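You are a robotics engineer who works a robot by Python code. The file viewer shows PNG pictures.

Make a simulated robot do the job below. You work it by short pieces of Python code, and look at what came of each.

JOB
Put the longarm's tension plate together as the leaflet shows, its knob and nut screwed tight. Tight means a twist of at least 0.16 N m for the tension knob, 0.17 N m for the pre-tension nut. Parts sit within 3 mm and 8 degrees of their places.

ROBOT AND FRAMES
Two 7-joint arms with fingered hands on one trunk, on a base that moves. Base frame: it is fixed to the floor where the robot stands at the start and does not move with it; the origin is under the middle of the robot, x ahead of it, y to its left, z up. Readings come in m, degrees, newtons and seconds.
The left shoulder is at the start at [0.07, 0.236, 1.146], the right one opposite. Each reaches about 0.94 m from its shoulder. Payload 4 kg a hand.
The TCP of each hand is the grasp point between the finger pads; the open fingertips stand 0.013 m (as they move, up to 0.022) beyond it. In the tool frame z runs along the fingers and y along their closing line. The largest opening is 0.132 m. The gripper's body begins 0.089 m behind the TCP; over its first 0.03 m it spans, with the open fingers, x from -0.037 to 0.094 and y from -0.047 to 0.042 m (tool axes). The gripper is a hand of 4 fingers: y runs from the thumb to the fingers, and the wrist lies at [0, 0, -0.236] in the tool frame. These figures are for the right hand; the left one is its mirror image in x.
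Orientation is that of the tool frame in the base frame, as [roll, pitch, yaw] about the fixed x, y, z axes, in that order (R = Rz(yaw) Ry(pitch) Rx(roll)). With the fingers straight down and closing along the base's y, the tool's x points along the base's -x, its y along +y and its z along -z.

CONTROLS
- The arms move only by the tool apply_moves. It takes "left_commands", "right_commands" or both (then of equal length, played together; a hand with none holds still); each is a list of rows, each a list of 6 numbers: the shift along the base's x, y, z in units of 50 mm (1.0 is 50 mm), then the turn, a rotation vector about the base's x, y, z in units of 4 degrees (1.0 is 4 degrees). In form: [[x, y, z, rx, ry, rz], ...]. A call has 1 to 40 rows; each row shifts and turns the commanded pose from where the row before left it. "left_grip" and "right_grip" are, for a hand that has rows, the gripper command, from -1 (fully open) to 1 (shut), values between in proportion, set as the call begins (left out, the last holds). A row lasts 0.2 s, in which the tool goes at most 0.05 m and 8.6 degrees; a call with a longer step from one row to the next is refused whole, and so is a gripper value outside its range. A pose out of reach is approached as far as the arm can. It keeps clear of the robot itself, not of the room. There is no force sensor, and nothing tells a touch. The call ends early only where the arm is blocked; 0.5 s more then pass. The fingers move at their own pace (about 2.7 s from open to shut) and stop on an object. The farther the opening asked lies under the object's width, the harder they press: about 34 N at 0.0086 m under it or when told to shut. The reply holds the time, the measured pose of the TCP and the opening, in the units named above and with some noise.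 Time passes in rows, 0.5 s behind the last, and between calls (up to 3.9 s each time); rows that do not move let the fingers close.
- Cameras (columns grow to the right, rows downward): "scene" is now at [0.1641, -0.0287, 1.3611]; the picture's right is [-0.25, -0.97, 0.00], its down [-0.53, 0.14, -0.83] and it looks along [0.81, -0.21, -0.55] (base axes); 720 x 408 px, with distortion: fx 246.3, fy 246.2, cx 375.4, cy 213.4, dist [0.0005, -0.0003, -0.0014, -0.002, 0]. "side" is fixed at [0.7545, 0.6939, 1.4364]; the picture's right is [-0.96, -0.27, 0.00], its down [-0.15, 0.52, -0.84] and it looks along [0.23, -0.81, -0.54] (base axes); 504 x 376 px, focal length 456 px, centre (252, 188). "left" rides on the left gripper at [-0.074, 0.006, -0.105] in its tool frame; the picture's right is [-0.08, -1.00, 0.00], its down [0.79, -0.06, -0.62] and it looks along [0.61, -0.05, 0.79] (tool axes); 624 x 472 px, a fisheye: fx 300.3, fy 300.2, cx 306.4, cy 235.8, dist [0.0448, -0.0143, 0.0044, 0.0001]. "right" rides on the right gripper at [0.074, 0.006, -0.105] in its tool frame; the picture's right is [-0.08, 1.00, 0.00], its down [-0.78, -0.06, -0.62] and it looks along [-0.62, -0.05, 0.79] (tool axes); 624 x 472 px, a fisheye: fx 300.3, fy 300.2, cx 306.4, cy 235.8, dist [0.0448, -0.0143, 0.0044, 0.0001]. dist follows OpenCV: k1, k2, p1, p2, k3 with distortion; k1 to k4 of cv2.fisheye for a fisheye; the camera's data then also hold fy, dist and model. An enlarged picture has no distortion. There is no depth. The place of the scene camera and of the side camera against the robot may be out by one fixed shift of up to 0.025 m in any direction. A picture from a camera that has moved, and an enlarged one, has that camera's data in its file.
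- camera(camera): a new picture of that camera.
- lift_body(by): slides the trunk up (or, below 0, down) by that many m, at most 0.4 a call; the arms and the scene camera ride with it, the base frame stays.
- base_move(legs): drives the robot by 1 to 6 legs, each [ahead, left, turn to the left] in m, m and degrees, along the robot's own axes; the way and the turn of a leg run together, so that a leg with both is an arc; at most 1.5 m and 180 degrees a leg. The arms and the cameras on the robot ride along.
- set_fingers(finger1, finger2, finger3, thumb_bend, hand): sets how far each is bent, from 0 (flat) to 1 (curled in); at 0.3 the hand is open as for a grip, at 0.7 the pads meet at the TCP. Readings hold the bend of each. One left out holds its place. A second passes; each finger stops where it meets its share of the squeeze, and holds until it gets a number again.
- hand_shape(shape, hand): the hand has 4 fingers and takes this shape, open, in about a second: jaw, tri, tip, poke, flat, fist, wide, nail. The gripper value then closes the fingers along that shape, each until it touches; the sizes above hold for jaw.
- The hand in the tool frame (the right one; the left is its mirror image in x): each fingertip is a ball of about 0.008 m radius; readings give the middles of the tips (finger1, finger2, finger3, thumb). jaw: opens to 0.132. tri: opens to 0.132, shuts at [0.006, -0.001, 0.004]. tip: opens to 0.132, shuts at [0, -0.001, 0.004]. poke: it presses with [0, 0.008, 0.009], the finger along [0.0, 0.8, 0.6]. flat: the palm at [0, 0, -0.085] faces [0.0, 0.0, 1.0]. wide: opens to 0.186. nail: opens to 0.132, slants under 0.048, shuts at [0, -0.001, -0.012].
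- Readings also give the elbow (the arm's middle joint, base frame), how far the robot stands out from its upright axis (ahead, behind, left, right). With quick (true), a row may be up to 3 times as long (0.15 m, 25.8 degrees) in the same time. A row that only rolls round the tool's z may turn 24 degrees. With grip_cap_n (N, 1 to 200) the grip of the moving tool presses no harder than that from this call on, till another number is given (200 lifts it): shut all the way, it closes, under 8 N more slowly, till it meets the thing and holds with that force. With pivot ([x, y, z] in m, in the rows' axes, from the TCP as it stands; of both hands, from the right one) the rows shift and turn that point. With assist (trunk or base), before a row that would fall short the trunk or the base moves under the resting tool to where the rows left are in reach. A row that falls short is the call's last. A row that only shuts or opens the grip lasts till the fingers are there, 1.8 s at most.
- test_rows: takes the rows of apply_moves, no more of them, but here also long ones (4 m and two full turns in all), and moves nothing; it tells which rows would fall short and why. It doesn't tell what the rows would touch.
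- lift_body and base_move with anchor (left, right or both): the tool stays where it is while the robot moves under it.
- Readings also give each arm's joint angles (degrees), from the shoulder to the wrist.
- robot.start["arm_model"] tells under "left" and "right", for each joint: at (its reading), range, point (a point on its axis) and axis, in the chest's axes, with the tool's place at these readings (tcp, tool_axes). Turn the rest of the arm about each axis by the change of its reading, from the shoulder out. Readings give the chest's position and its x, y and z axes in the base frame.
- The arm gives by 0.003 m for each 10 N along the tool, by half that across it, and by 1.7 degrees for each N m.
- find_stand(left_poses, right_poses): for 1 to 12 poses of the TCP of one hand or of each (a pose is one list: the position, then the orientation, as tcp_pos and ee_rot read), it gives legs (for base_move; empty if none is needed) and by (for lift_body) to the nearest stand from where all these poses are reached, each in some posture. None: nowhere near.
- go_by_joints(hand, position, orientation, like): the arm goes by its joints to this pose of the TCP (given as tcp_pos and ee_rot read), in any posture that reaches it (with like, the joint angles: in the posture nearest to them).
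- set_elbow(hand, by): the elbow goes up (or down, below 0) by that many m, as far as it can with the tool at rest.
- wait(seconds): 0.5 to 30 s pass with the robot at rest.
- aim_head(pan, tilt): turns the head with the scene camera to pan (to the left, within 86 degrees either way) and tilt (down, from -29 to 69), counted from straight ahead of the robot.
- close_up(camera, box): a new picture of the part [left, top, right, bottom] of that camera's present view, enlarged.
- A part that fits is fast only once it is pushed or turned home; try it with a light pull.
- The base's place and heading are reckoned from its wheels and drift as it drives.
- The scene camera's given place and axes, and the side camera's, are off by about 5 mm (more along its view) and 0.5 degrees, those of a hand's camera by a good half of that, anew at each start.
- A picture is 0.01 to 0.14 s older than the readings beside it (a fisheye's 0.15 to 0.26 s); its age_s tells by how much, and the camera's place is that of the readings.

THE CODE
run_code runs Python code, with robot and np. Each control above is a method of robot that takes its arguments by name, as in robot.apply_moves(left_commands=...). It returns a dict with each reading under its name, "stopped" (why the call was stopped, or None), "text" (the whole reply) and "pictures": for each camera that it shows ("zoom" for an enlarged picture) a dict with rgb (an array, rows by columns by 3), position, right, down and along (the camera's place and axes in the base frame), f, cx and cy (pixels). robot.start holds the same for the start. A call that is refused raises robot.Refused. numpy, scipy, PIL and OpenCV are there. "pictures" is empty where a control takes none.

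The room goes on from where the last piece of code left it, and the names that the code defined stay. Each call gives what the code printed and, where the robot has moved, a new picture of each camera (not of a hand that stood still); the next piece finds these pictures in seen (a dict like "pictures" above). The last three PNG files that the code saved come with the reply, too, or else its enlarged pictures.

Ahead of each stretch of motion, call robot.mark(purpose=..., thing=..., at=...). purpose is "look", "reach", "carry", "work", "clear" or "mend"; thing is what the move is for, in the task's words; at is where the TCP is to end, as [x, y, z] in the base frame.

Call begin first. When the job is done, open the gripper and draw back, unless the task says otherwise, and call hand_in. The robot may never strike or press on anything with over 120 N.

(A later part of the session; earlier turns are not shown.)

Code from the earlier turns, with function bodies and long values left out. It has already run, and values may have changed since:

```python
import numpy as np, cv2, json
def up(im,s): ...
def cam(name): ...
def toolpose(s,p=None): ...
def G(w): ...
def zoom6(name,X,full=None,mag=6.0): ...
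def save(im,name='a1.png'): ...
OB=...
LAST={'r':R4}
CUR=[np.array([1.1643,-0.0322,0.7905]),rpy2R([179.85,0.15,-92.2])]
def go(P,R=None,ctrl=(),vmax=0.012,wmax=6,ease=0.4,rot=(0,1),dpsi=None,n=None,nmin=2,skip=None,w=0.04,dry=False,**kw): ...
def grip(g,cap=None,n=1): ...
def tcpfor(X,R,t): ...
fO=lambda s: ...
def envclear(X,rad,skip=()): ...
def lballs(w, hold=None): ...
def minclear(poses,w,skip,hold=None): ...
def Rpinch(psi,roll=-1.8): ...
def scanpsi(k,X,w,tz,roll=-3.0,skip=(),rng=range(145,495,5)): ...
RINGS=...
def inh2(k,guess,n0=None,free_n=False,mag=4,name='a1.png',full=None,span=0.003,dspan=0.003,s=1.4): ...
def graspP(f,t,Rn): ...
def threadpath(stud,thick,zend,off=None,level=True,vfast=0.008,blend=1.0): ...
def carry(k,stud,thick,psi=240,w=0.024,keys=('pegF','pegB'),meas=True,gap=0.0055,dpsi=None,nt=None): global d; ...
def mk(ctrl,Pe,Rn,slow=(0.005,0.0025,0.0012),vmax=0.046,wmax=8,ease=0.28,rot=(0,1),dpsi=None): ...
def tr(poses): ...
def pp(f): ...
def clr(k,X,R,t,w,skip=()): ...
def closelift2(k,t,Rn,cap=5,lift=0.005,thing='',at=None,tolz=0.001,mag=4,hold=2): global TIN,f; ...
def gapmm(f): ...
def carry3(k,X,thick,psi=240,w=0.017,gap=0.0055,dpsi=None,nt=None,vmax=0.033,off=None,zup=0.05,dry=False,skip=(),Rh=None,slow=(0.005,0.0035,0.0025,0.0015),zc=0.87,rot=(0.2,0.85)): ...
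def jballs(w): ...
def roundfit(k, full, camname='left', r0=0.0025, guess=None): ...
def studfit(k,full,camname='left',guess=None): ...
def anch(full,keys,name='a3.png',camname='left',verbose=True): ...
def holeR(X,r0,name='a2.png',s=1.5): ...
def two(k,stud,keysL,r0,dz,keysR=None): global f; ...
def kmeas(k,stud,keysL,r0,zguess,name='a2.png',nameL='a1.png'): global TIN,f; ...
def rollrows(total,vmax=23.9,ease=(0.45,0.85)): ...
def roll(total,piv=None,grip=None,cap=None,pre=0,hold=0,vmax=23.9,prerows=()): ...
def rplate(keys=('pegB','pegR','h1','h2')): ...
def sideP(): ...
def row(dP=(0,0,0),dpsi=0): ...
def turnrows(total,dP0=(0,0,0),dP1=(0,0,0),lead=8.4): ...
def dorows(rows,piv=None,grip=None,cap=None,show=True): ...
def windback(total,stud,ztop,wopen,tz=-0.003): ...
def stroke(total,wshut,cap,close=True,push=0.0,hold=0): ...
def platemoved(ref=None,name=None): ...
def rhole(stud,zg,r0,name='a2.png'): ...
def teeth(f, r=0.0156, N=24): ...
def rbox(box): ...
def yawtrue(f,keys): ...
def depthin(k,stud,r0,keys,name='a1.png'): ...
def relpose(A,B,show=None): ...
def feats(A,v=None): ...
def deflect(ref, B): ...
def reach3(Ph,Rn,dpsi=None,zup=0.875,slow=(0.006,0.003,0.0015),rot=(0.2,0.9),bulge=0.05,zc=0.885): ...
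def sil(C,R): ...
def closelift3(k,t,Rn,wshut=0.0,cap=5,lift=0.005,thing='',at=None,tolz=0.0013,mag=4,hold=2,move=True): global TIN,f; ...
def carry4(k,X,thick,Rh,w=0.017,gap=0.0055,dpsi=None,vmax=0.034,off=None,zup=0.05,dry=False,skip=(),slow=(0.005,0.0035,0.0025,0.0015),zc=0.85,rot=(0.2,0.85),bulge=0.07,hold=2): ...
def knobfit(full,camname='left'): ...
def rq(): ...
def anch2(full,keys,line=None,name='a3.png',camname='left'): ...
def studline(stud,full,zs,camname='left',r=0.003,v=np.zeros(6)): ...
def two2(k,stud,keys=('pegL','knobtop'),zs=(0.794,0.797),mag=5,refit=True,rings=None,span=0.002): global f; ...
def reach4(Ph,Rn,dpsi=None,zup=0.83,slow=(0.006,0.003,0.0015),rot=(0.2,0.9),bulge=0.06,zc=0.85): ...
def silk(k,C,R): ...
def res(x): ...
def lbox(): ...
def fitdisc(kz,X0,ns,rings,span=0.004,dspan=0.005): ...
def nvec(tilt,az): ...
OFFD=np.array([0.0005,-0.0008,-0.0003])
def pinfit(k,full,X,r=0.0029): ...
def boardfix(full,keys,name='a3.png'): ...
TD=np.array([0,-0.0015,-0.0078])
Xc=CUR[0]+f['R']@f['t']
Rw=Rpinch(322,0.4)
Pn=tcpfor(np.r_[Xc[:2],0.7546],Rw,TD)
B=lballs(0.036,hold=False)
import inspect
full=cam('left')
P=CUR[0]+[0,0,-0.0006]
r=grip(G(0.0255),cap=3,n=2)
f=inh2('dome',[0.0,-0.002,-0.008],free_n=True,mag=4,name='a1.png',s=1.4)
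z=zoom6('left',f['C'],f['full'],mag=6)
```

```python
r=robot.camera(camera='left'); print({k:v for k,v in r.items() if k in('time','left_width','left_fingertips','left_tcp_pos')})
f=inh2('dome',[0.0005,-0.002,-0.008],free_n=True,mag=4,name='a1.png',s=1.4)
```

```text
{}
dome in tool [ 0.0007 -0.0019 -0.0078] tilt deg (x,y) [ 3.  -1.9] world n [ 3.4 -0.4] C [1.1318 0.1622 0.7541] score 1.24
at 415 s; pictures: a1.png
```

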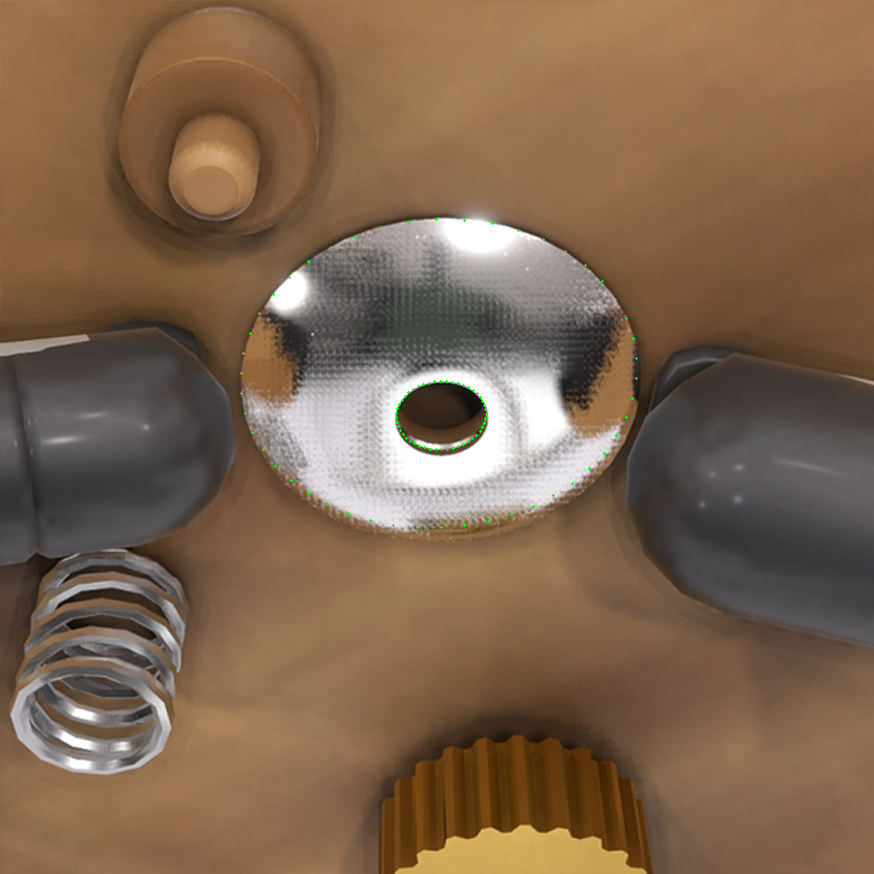

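```python
r=robot.apply_moves(left_commands=[[0.]*6]*2,grip_cap_n=5); LAST['r']=r
print(r['time'],r['left_width'],r['left_fingertips'],r['left_tcp_pos'],r['left_ee_rot'])
f=inh2('dome',[0.0005,-0.002,-0.008],free_n=True,mag=4,name='a1.png',s=1.4)
z=zoom6('left',f['C'],f['full'],mag=6); save(z['rgb'],'a2.png')
```

```text
416.1 0.0248 [[-0.0234, 0.0996, -0.0088], [-0.0008, 0.0197, -0.0112], [0.0225, 0.1028, -0.0124], [0.0002, -0.0227, -0.0132]] [1.1292, 0.1609, 0.7462] [-179.6, 0.2, -37.9]
dome in tool [ 0.0011 -0.001  -0.0075] tilt deg (x,y) [ 3.  -1.7] world n [ 3.2 -0.8] C [1.1307 0.1619 0.7535] score 1.17
at 416 s; pictures: scene, left, side, a1.png, a2.png
```

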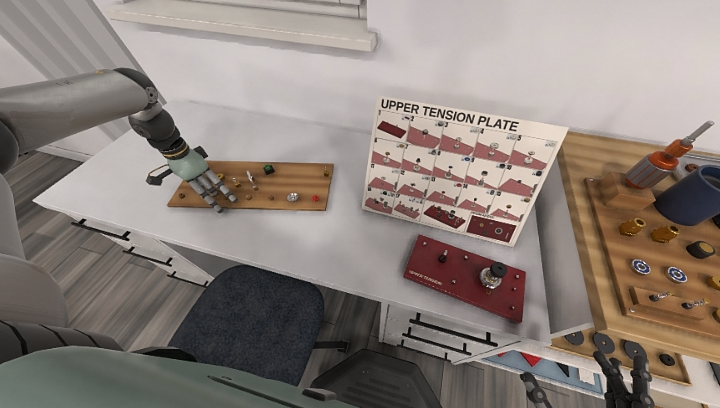

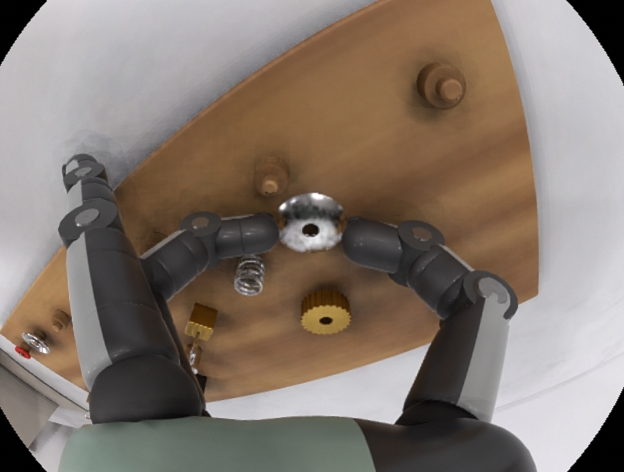

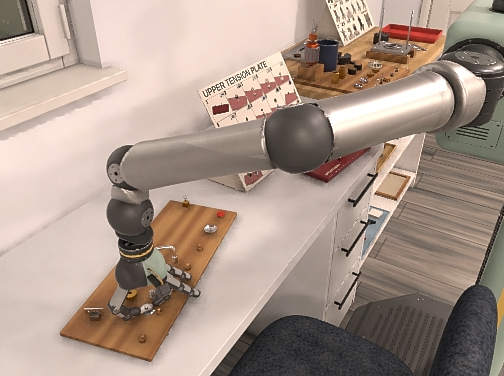

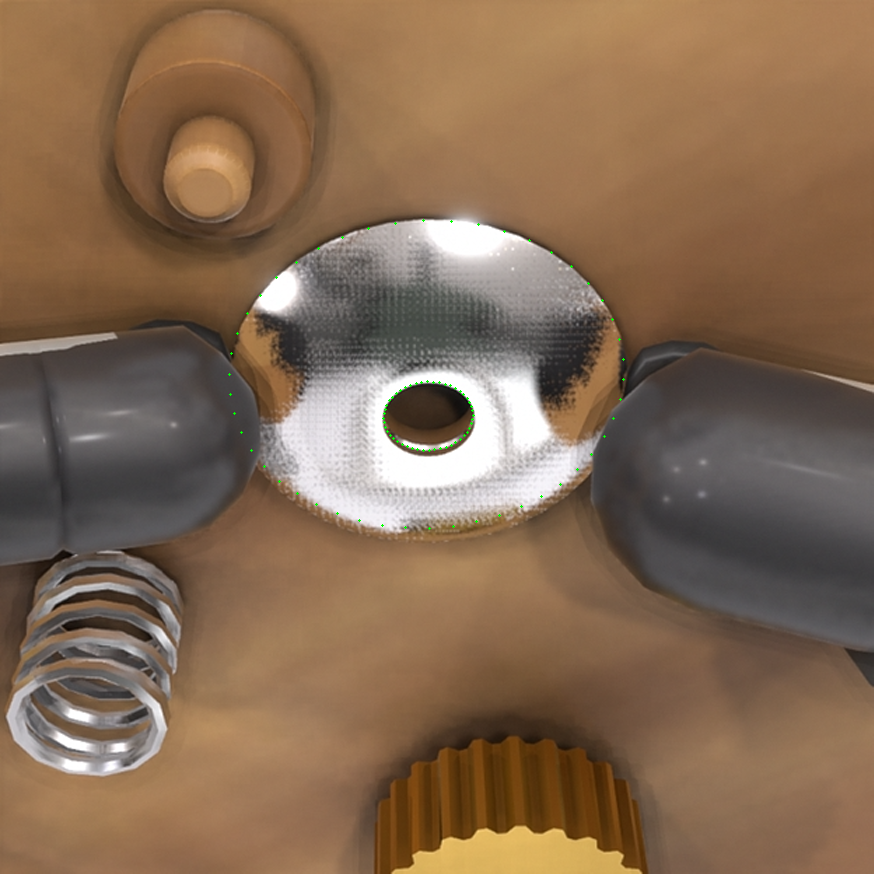

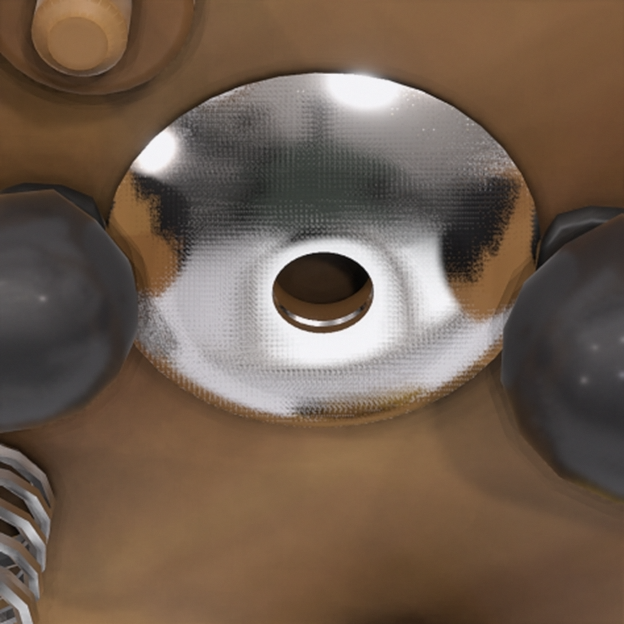

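```python
full=cam('left'); Pt,Rt=toolpose('left',full)
ims=[]
for y in (0.0145,-0.0165):
    X=Pt+Rt@np.array([0.0,y,-0.004])
    z=zoom6('left',X,full,mag=14); ims.append(z['rgb'])
print(ims[0].shape)
save(np.clip(np.hstack(ims).astype(float)*1.6,0,255).astype(np.uint8),'a1.png')
z=zoom6('side',f['C'],mag=6); save(up(z['rgb'],2),'a2.png')
z=zoom6('scene',f['C'],mag=8); save(z['rgb'],'a3.png')
```

```text
(624, 624, 3)
at 416 s; pictures: a1.png, a2.png, a3.png
```

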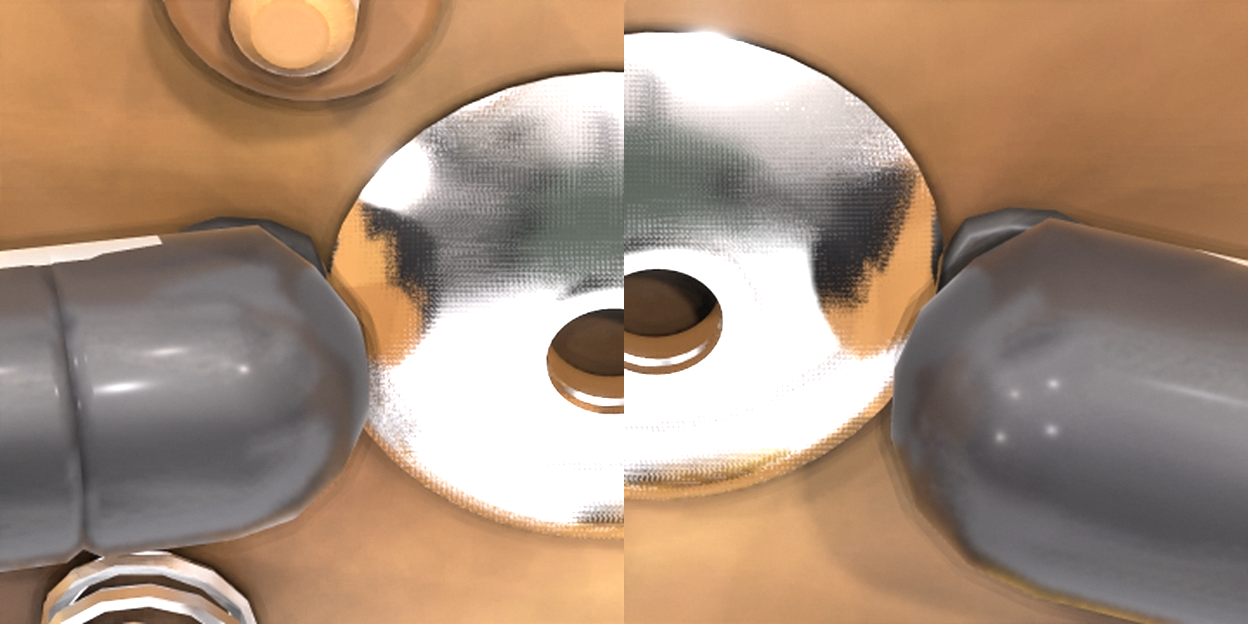

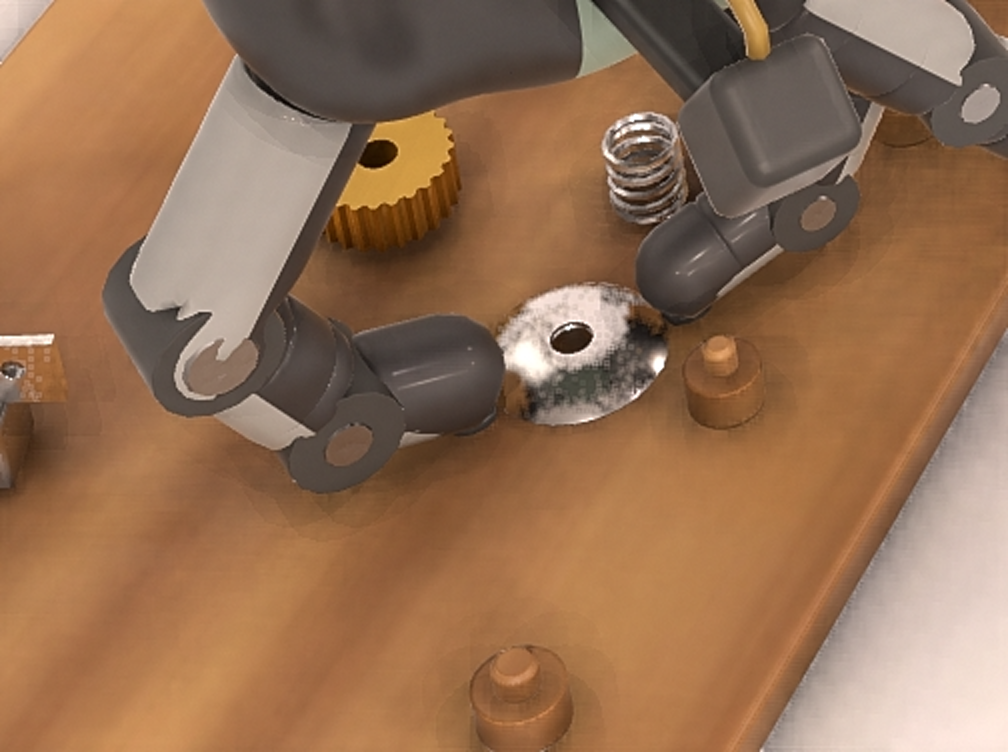

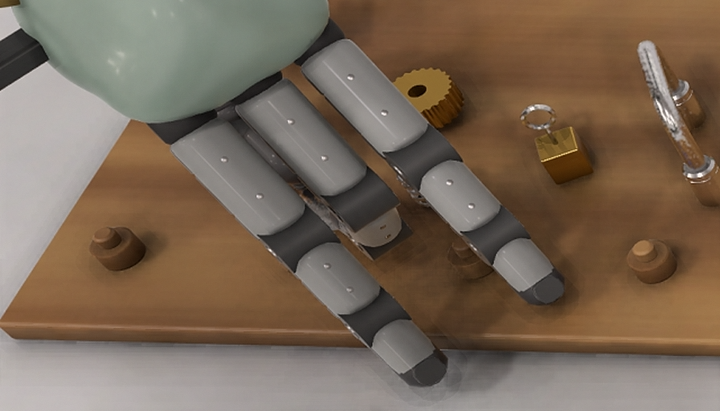

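```python
p1=pp(f)
robot.mark(purpose='carry',thing='dome disc to the pre-tension stud',at=[0.9019,-0.5074,0.80])
r=go(CUR[0]+[0,0,0.006],nmin=3,hold=2)
f=inh2('dome',f['t'],n0=f['nt'],free_n=True,span=0.003,dspan=0.004,mag=4); print(p1,pp(f))
z=zoom6('side',f['C'],mag=6); save(up(z['rgb'],2),'a2.png')
```

```text
rows 5 t 417.2 stopped None P [1.1308 0.1602 0.7512] err mm [ 1.73 -1.5  -0.17] rpy [-179.61    0.01  -37.84] w 0.0251 tips [-0.0004, 0.0208, -0.0101] [0.0004, -0.023, -0.0111] q [94.1, 66.0, -116.6, 58.5, -70.8, 12.6, -29.1]
dome in tool [-0.0002 -0.0007 -0.0031] tilt deg (x,y) [ 3.5 -1. ] world n [ 3.1 -1.6] C [1.1311 0.1609 0.7544] score 1.28
5.493549520153899 1.7835580183392148
at 417 s; pictures: scene, left, side, a1.png, a2.png
```

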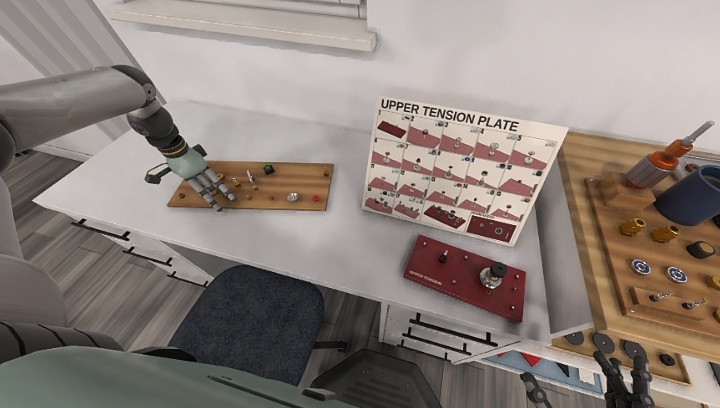

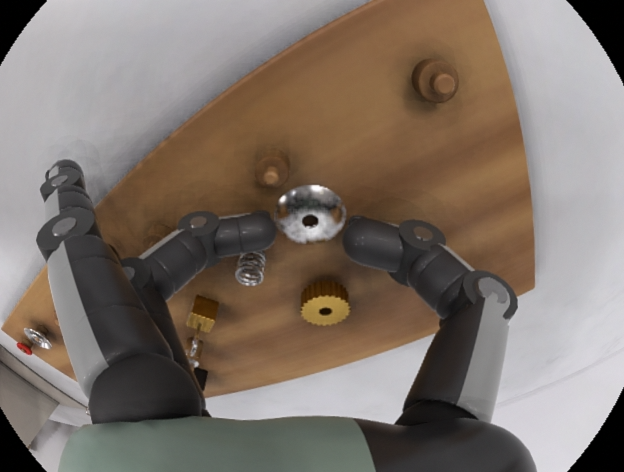

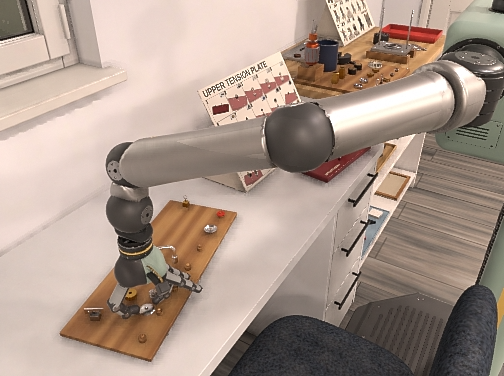

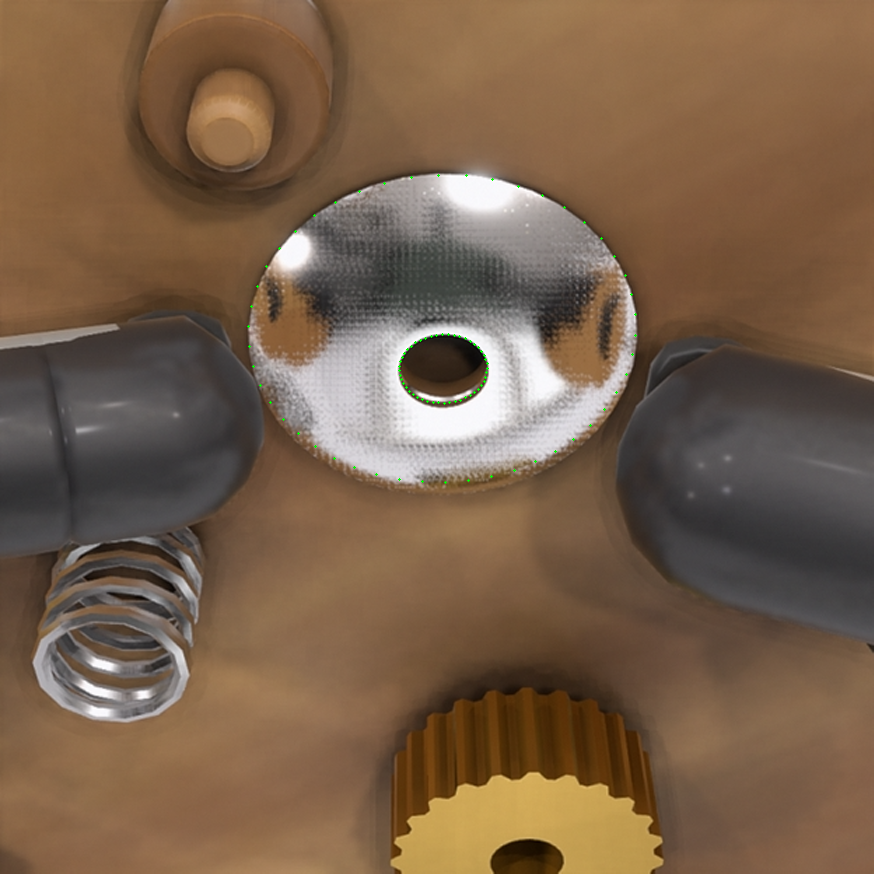

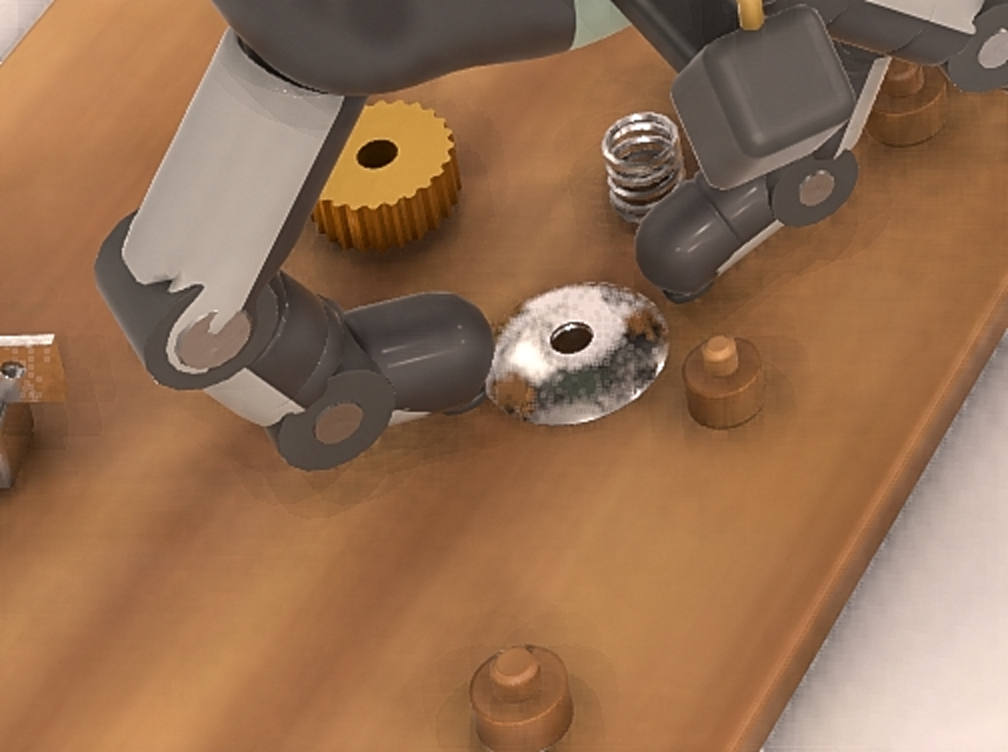

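```python
robot.mark(purpose='mend',thing='dome disc (pick it off the board with the nails)',at=[1.129,0.1617,0.7452])
Rw=Rpinch(322,1.3)
Pn=graspP(f,[0.0003,-0.0015,-0.008],Rw); print(Pn,CUR[0]); Pn[2]=0.7452
r=go(Pn,Rw,nmin=4,hold=1,grip=G(0.031))
f=inh2('dome',[0.0003,-0.0015,-0.008],free_n=True,mag=4,name='a3.png',s=1)
print(r['left_fingertips'])
```

```text
[1.1284 0.1616 0.7465] [1.1291 0.1617 0.7514]
rows 5 t 418.7 stopped None P [1.1303 0.1601 0.7465] err mm [ 1.94 -1.51  1.28] rpy [-179.05   -0.21  -37.69] w 0.0315 tips [-0.0002, 0.0234, -0.0124] [-0.0002, -0.0249, -0.0112] q [93.4, 66.7, -116.2, 59.9, -69.7, 11.7, -28.1]
dome in tool [ 0.0006 -0.0024 -0.0073] tilt deg (x,y) [ 3.5 -2.6] world n [ 3.6 -0.7] C [1.1322 0.1615 0.7538] score 1.22
[[-0.0231, 0.1014, -0.011], [-0.0002, 0.0234, -0.0124], [0.0223, 0.1021, -0.0117], [-0.0002, -0.0249, -0.0112]]
at 419 s; pictures: scene, left, side, a3.png
```

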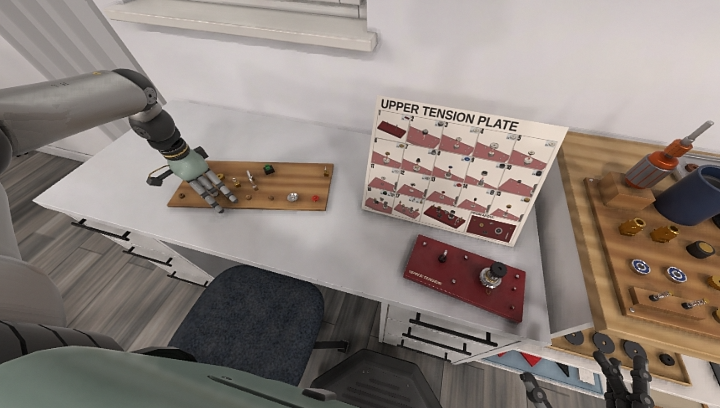

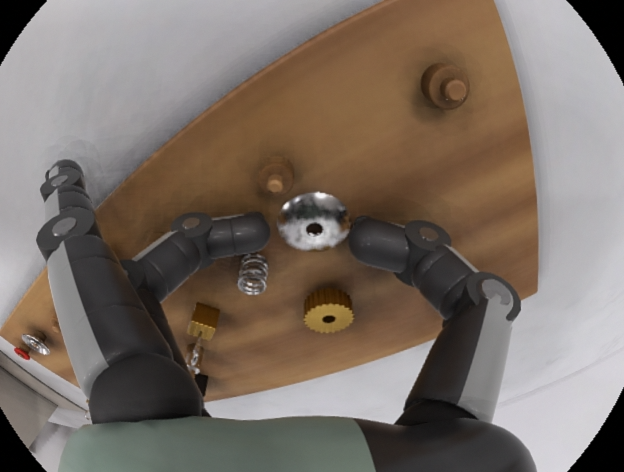

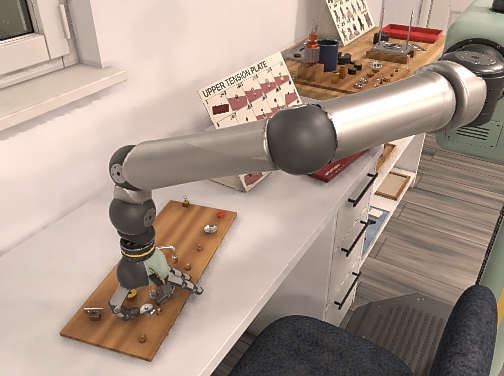

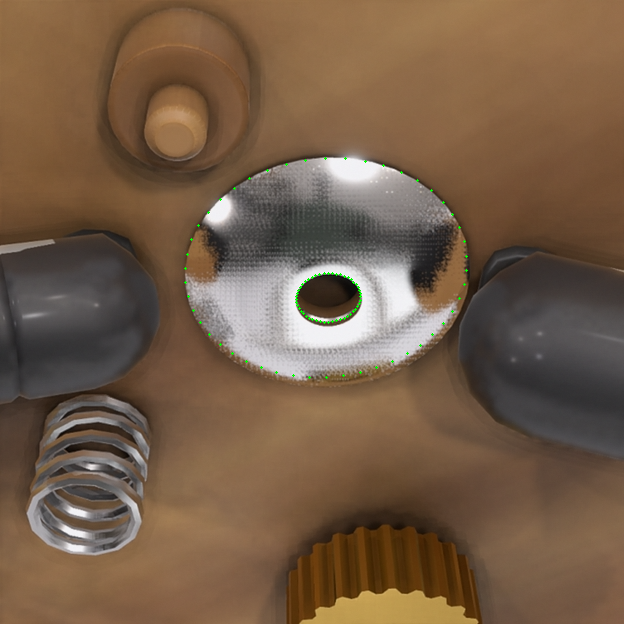

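```python
r=grip(G(0.0195),cap=5,n=2)
print(r['left_fingertips'])
f=inh2('dome',[0.0005,-0.002,-0.008],free_n=True,mag=4,name='a1.png',s=1.4)
z=zoom6('left',f['C'],f['full'],mag=6); save(np.clip(z['rgb']*1.4,0,255).astype(np.uint8),'a2.png')
z=zoom6('side',f['C'],mag=6); save(up(z['rgb'],2),'a3.png')
```

```text
t 419.6 stopped None w 0.0244 tips [-0.0002, 0.0191, -0.0122] [0.0004, -0.0211, -0.0129] [1.129, 0.1585, 0.7466] [-179.0, -0.3, -37.7]
[[-0.0227, 0.0977, -0.0088], [-0.0002, 0.0191, -0.0122], [0.0223, 0.1021, -0.0117], [0.0004, -0.0211, -0.0129]]
dome in tool [ 0.0009 -0.0002 -0.0075] tilt deg (x,y) [ 3.1 -2.1] world n [ 3.  -0.9] C [1.1306 0.1593 0.7537] score 1.14
at 420 s; pictures: scene, left, side, a1.png, a2.png, a3.png
```

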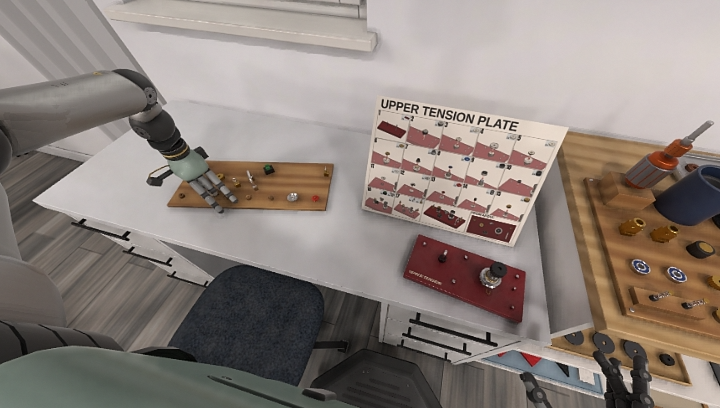

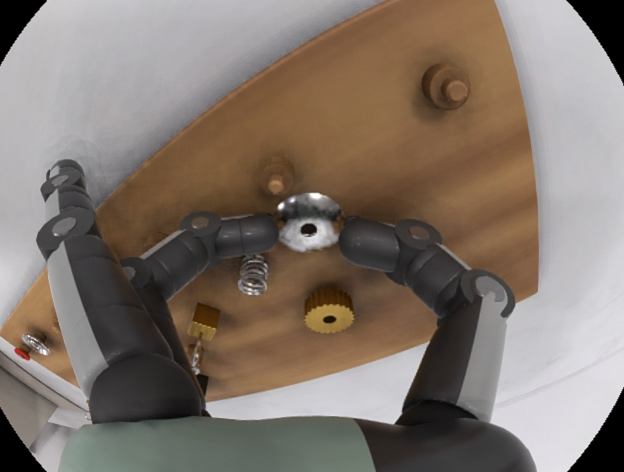

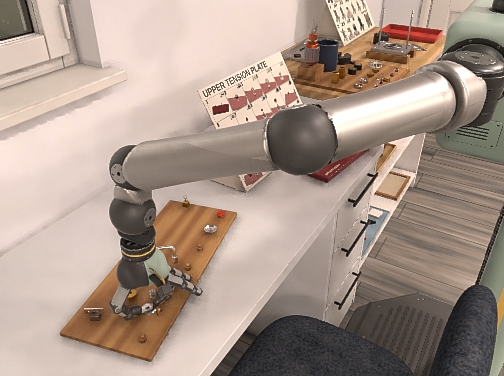

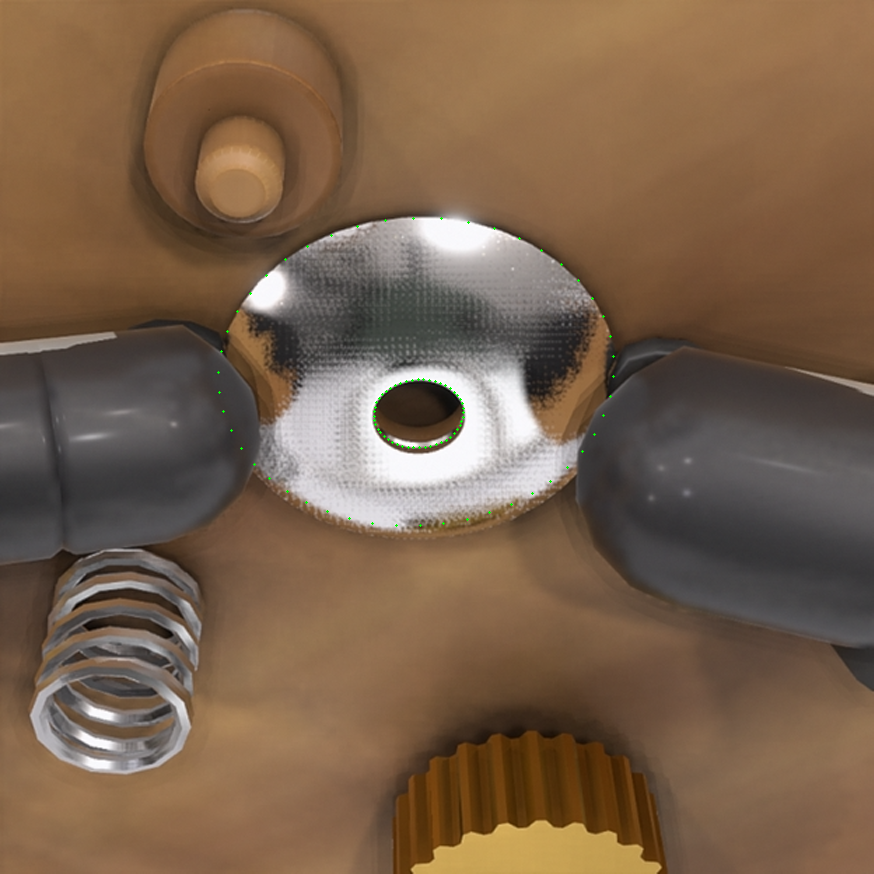

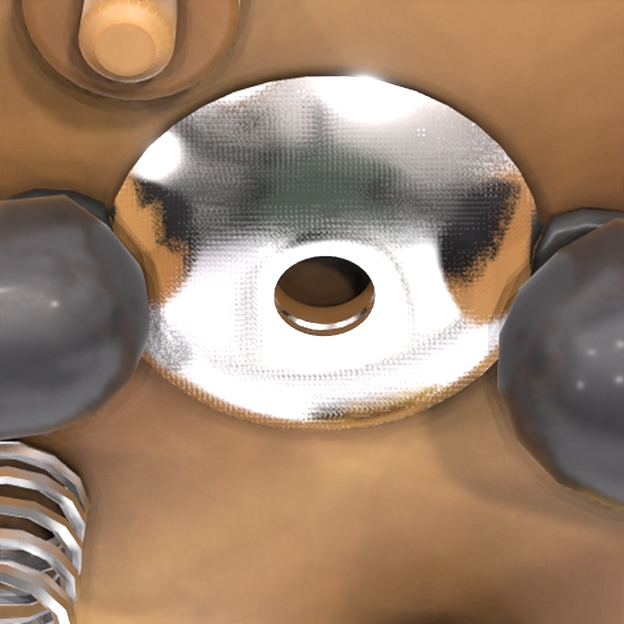

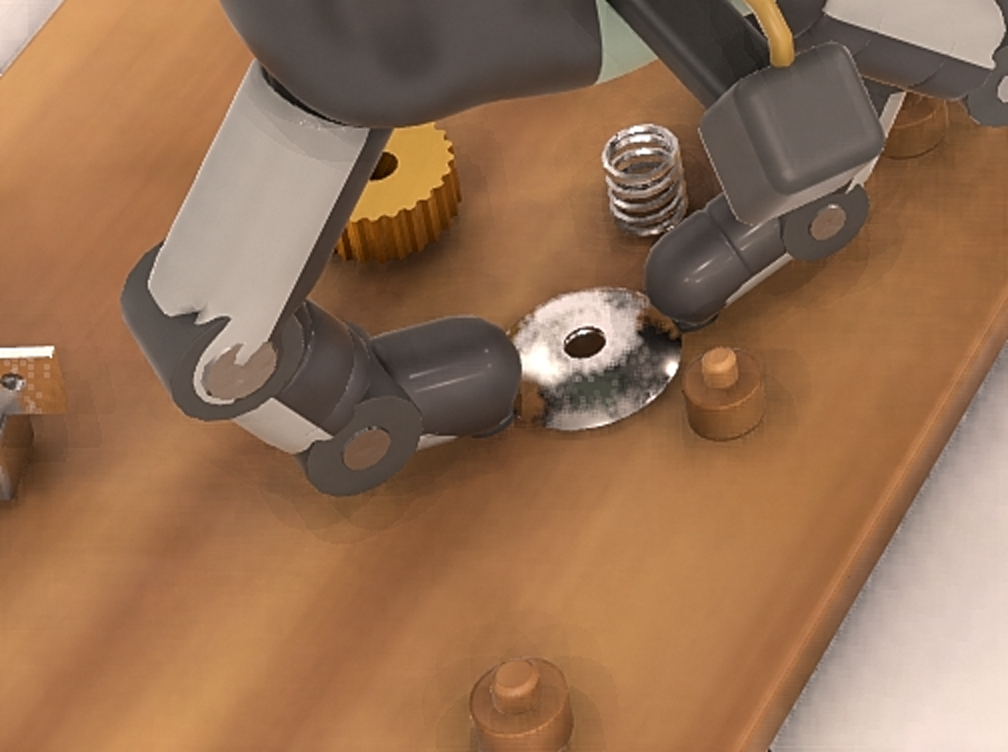

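```python
p1=pp(f)
robot.mark(purpose='carry',thing='dome disc to the pre-tension stud',at=[0.9019,-0.5074,0.80])
r=go(CUR[0]+[0,0,0.006],nmin=3,hold=2)
f=inh2('dome',f['t'],n0=f['nt'],free_n=True,span=0.003,dspan=0.004,mag=4); print(p1,pp(f))
z=zoom6('side',f['C'],mag=6); save(up(z['rgb'],2),'a2.png')
```

```text
rows 5 t 420.8 stopped None P [1.1299 0.1607 0.7521] err mm [ 1.51 -0.88  0.91] rpy [-179.12   -0.16  -37.79] w 0.0225 tips [-0.0004, 0.0189, -0.0108] [0.0004, -0.0211, -0.0129] q [94.2, 66.9, -116.0, 60.0, -70.6, 11.6, -28.5]
dome in tool [ 0.001  -0.0007 -0.0071] tilt deg (x,y) [ 1.3 -3.7] world n [2.6 1.6] C [1.131  0.1605 0.7592] score 1.14
5.368014322209766 5.212231144710653
at 421 s; pictures: scene, left, side, a1.png, a2.png
```

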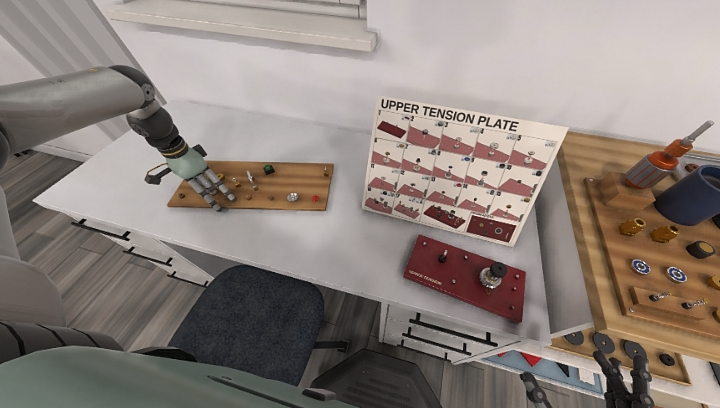

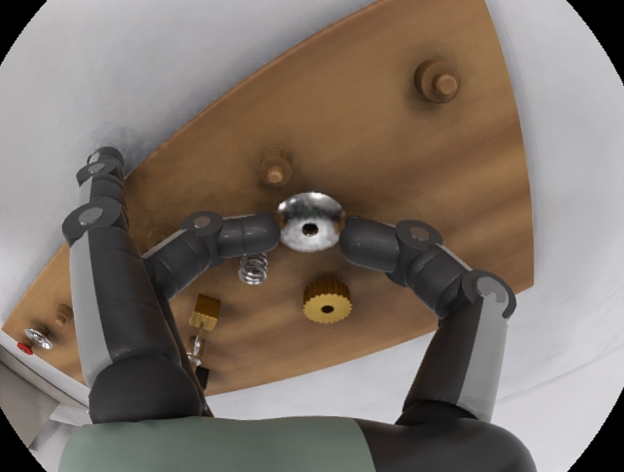

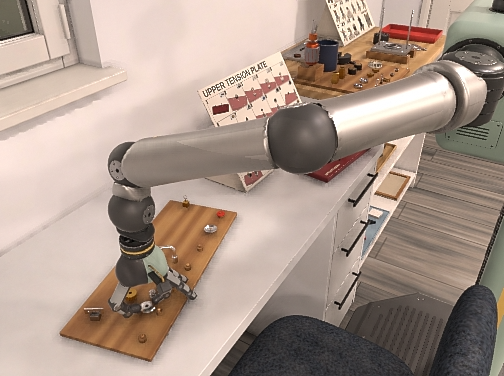

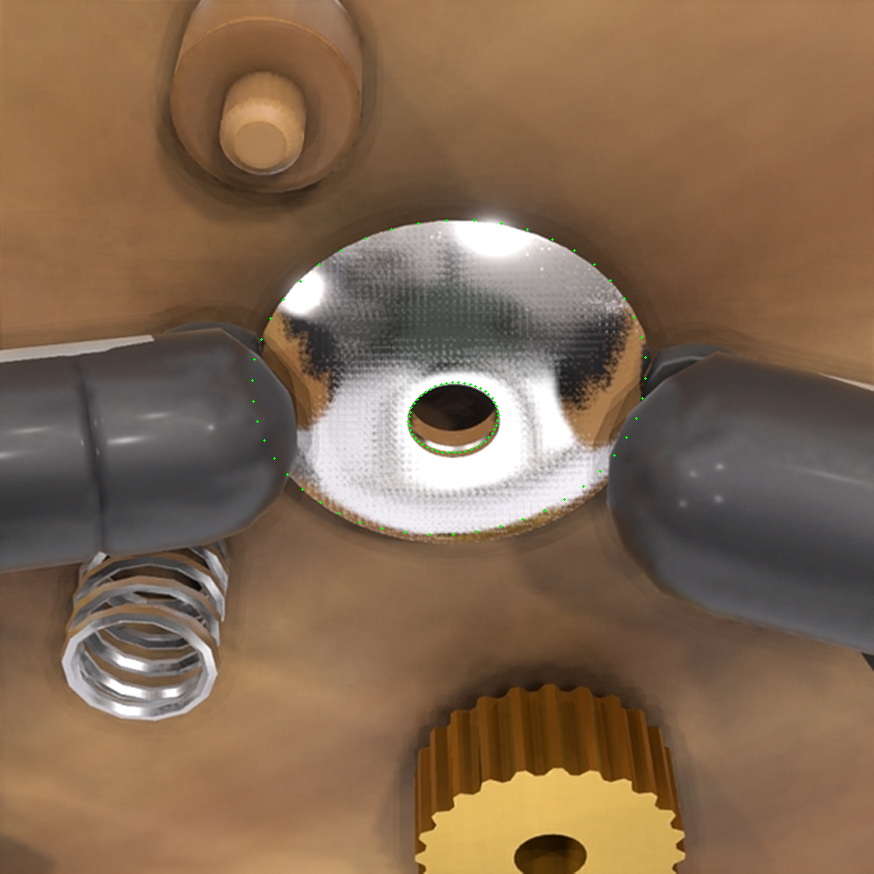

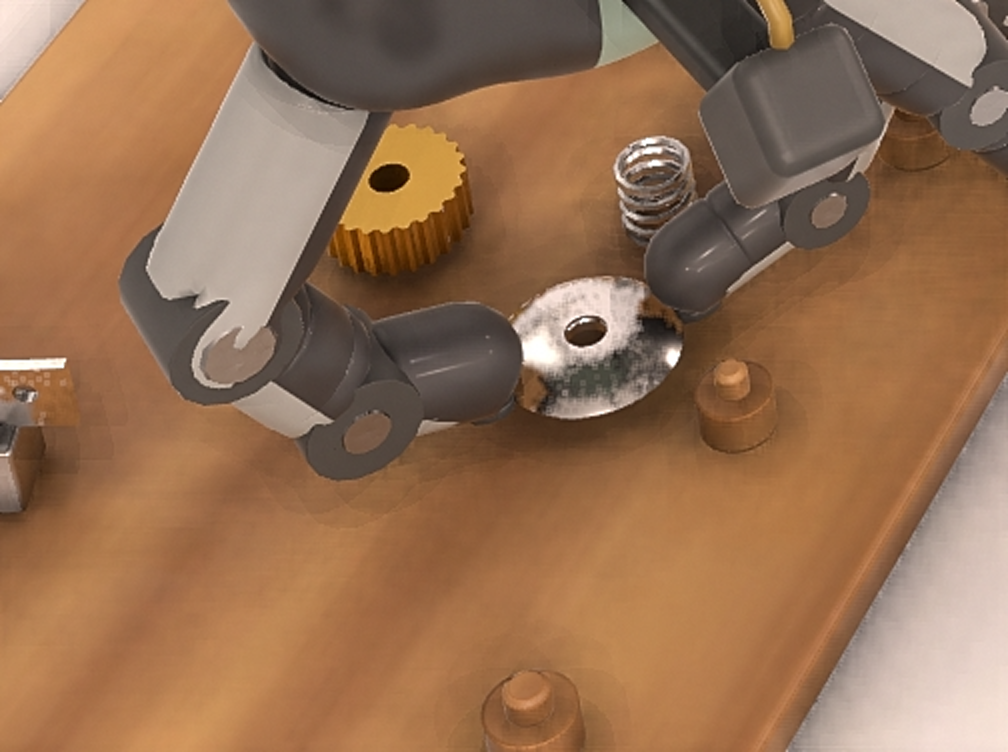

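```python
f=inh2('dome',f['t'],n0=f['nt'],free_n=True,span=0.002,dspan=0.002,mag=4,name=None); print(pp(f))
TIN=f['t'].copy()
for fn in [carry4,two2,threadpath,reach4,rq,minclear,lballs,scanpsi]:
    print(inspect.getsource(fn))
print(OB)
```

```text
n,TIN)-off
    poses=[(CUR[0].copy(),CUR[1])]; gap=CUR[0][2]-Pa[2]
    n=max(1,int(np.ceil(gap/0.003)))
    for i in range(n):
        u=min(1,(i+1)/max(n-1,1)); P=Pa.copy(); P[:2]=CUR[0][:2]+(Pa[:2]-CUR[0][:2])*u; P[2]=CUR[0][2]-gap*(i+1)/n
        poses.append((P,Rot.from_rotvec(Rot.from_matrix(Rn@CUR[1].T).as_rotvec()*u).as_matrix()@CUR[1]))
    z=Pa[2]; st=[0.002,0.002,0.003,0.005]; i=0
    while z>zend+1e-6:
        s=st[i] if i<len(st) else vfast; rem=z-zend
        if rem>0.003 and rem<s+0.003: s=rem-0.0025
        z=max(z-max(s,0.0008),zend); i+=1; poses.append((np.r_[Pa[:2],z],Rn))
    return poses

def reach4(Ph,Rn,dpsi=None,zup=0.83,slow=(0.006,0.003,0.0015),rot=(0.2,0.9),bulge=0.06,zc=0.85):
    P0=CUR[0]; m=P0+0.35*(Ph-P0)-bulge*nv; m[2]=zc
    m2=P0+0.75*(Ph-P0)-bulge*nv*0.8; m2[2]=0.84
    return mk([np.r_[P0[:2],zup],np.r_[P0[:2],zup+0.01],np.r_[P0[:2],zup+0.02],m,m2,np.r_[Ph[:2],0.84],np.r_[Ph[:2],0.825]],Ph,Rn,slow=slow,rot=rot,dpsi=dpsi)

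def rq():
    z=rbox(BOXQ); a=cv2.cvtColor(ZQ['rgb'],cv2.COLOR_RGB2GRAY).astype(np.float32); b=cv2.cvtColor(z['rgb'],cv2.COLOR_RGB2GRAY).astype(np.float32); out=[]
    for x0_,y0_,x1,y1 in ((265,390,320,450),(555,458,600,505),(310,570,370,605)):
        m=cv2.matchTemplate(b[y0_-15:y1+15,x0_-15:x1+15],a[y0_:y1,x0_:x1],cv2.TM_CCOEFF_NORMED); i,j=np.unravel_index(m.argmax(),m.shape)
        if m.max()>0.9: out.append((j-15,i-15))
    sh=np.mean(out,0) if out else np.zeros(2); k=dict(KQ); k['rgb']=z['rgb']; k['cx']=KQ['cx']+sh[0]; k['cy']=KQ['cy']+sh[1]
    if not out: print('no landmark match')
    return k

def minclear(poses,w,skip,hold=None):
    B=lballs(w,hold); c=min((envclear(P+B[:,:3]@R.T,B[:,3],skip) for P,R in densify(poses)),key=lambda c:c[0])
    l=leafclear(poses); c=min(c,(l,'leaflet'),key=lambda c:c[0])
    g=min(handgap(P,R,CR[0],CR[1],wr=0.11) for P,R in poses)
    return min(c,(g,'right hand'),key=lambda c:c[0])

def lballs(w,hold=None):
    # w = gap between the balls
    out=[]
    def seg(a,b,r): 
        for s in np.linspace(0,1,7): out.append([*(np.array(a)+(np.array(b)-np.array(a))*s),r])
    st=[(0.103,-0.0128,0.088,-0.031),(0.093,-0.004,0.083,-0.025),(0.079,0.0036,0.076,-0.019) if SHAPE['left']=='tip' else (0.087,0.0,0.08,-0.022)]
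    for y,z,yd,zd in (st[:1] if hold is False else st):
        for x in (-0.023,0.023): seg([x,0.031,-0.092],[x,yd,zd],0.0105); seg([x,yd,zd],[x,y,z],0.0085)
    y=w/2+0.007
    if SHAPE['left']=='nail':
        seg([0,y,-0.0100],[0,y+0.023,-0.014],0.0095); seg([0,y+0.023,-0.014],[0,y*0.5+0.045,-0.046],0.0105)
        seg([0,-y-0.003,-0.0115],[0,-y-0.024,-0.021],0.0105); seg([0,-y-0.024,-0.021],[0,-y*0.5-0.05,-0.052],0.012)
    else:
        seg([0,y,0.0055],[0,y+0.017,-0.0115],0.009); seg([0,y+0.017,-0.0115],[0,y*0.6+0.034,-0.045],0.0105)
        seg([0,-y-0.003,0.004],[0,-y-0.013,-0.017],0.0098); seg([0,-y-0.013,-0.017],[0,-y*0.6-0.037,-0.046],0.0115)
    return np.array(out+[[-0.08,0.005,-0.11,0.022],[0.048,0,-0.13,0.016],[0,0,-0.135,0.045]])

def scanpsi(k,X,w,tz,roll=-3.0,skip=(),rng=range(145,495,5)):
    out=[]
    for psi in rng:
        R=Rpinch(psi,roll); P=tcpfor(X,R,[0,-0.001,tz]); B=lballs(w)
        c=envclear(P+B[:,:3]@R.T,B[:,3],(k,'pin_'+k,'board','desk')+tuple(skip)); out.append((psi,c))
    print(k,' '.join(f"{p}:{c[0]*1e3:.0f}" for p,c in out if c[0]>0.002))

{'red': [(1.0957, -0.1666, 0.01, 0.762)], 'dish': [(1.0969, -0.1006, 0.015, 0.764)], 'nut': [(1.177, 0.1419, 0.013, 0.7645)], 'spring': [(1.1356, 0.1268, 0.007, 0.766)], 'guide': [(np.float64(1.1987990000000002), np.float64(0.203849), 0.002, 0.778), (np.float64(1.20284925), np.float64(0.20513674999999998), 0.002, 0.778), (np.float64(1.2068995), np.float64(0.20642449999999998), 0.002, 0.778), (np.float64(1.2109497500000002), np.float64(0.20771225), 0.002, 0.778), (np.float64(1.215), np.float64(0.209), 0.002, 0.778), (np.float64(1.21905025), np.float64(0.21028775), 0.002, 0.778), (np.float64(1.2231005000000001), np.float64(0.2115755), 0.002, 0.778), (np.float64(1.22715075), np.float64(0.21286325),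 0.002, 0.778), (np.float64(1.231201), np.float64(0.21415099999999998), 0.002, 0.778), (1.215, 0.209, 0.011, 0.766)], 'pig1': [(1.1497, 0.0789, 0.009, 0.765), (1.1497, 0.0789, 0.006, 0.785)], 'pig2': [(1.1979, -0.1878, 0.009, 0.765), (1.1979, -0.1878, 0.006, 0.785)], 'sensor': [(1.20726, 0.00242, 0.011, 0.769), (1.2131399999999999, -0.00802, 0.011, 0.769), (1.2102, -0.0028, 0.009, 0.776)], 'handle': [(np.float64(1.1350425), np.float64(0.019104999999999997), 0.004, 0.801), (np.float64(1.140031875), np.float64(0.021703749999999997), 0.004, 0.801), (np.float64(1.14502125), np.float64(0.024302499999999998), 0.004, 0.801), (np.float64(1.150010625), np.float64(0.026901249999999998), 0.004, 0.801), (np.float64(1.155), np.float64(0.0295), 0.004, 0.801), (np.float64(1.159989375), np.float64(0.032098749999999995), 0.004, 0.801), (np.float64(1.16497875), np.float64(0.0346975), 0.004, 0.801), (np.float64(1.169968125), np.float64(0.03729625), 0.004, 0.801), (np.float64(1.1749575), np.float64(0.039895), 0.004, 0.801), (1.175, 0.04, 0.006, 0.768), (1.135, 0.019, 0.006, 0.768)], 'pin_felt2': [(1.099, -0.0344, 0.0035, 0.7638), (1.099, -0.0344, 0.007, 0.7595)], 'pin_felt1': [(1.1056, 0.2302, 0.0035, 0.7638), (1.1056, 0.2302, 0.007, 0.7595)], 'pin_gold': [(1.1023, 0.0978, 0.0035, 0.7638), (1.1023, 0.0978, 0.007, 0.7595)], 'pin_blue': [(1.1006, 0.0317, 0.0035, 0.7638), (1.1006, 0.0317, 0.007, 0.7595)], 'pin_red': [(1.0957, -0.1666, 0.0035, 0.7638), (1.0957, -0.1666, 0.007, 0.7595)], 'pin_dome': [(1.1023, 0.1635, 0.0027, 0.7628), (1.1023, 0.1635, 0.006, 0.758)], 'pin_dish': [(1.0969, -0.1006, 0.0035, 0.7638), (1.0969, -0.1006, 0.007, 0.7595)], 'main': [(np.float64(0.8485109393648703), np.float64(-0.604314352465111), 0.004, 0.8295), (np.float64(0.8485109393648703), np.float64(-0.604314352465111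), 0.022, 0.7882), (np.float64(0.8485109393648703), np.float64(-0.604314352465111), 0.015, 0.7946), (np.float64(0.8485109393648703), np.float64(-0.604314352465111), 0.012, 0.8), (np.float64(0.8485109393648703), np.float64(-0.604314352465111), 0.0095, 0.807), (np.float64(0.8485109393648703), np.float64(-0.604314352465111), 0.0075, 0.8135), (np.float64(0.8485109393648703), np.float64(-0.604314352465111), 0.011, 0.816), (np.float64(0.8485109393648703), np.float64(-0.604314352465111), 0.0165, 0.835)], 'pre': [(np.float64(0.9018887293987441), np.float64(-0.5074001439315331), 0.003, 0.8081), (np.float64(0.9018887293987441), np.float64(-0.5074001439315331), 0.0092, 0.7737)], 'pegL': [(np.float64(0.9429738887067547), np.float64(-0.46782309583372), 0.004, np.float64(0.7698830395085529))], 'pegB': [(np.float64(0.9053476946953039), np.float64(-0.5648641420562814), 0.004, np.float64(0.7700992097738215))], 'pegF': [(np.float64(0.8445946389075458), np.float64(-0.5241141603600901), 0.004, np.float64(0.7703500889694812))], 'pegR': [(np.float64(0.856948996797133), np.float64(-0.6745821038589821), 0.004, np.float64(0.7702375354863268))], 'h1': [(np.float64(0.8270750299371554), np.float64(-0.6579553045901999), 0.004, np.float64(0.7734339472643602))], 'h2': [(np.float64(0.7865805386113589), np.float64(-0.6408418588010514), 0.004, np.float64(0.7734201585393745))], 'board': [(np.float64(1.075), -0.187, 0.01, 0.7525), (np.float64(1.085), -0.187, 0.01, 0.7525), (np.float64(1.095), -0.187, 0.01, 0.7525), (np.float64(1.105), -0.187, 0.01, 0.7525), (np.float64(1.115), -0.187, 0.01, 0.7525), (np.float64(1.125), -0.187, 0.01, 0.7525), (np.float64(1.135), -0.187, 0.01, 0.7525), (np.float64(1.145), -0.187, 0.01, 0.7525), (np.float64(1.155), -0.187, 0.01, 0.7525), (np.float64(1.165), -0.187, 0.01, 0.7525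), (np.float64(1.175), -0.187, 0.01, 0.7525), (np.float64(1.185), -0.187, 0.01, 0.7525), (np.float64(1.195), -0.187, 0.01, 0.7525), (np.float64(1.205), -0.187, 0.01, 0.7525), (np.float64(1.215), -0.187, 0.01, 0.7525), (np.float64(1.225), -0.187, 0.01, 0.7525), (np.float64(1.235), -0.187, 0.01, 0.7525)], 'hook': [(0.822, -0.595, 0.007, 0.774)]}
at 421 s; pictures: 1700_zoom.png
```

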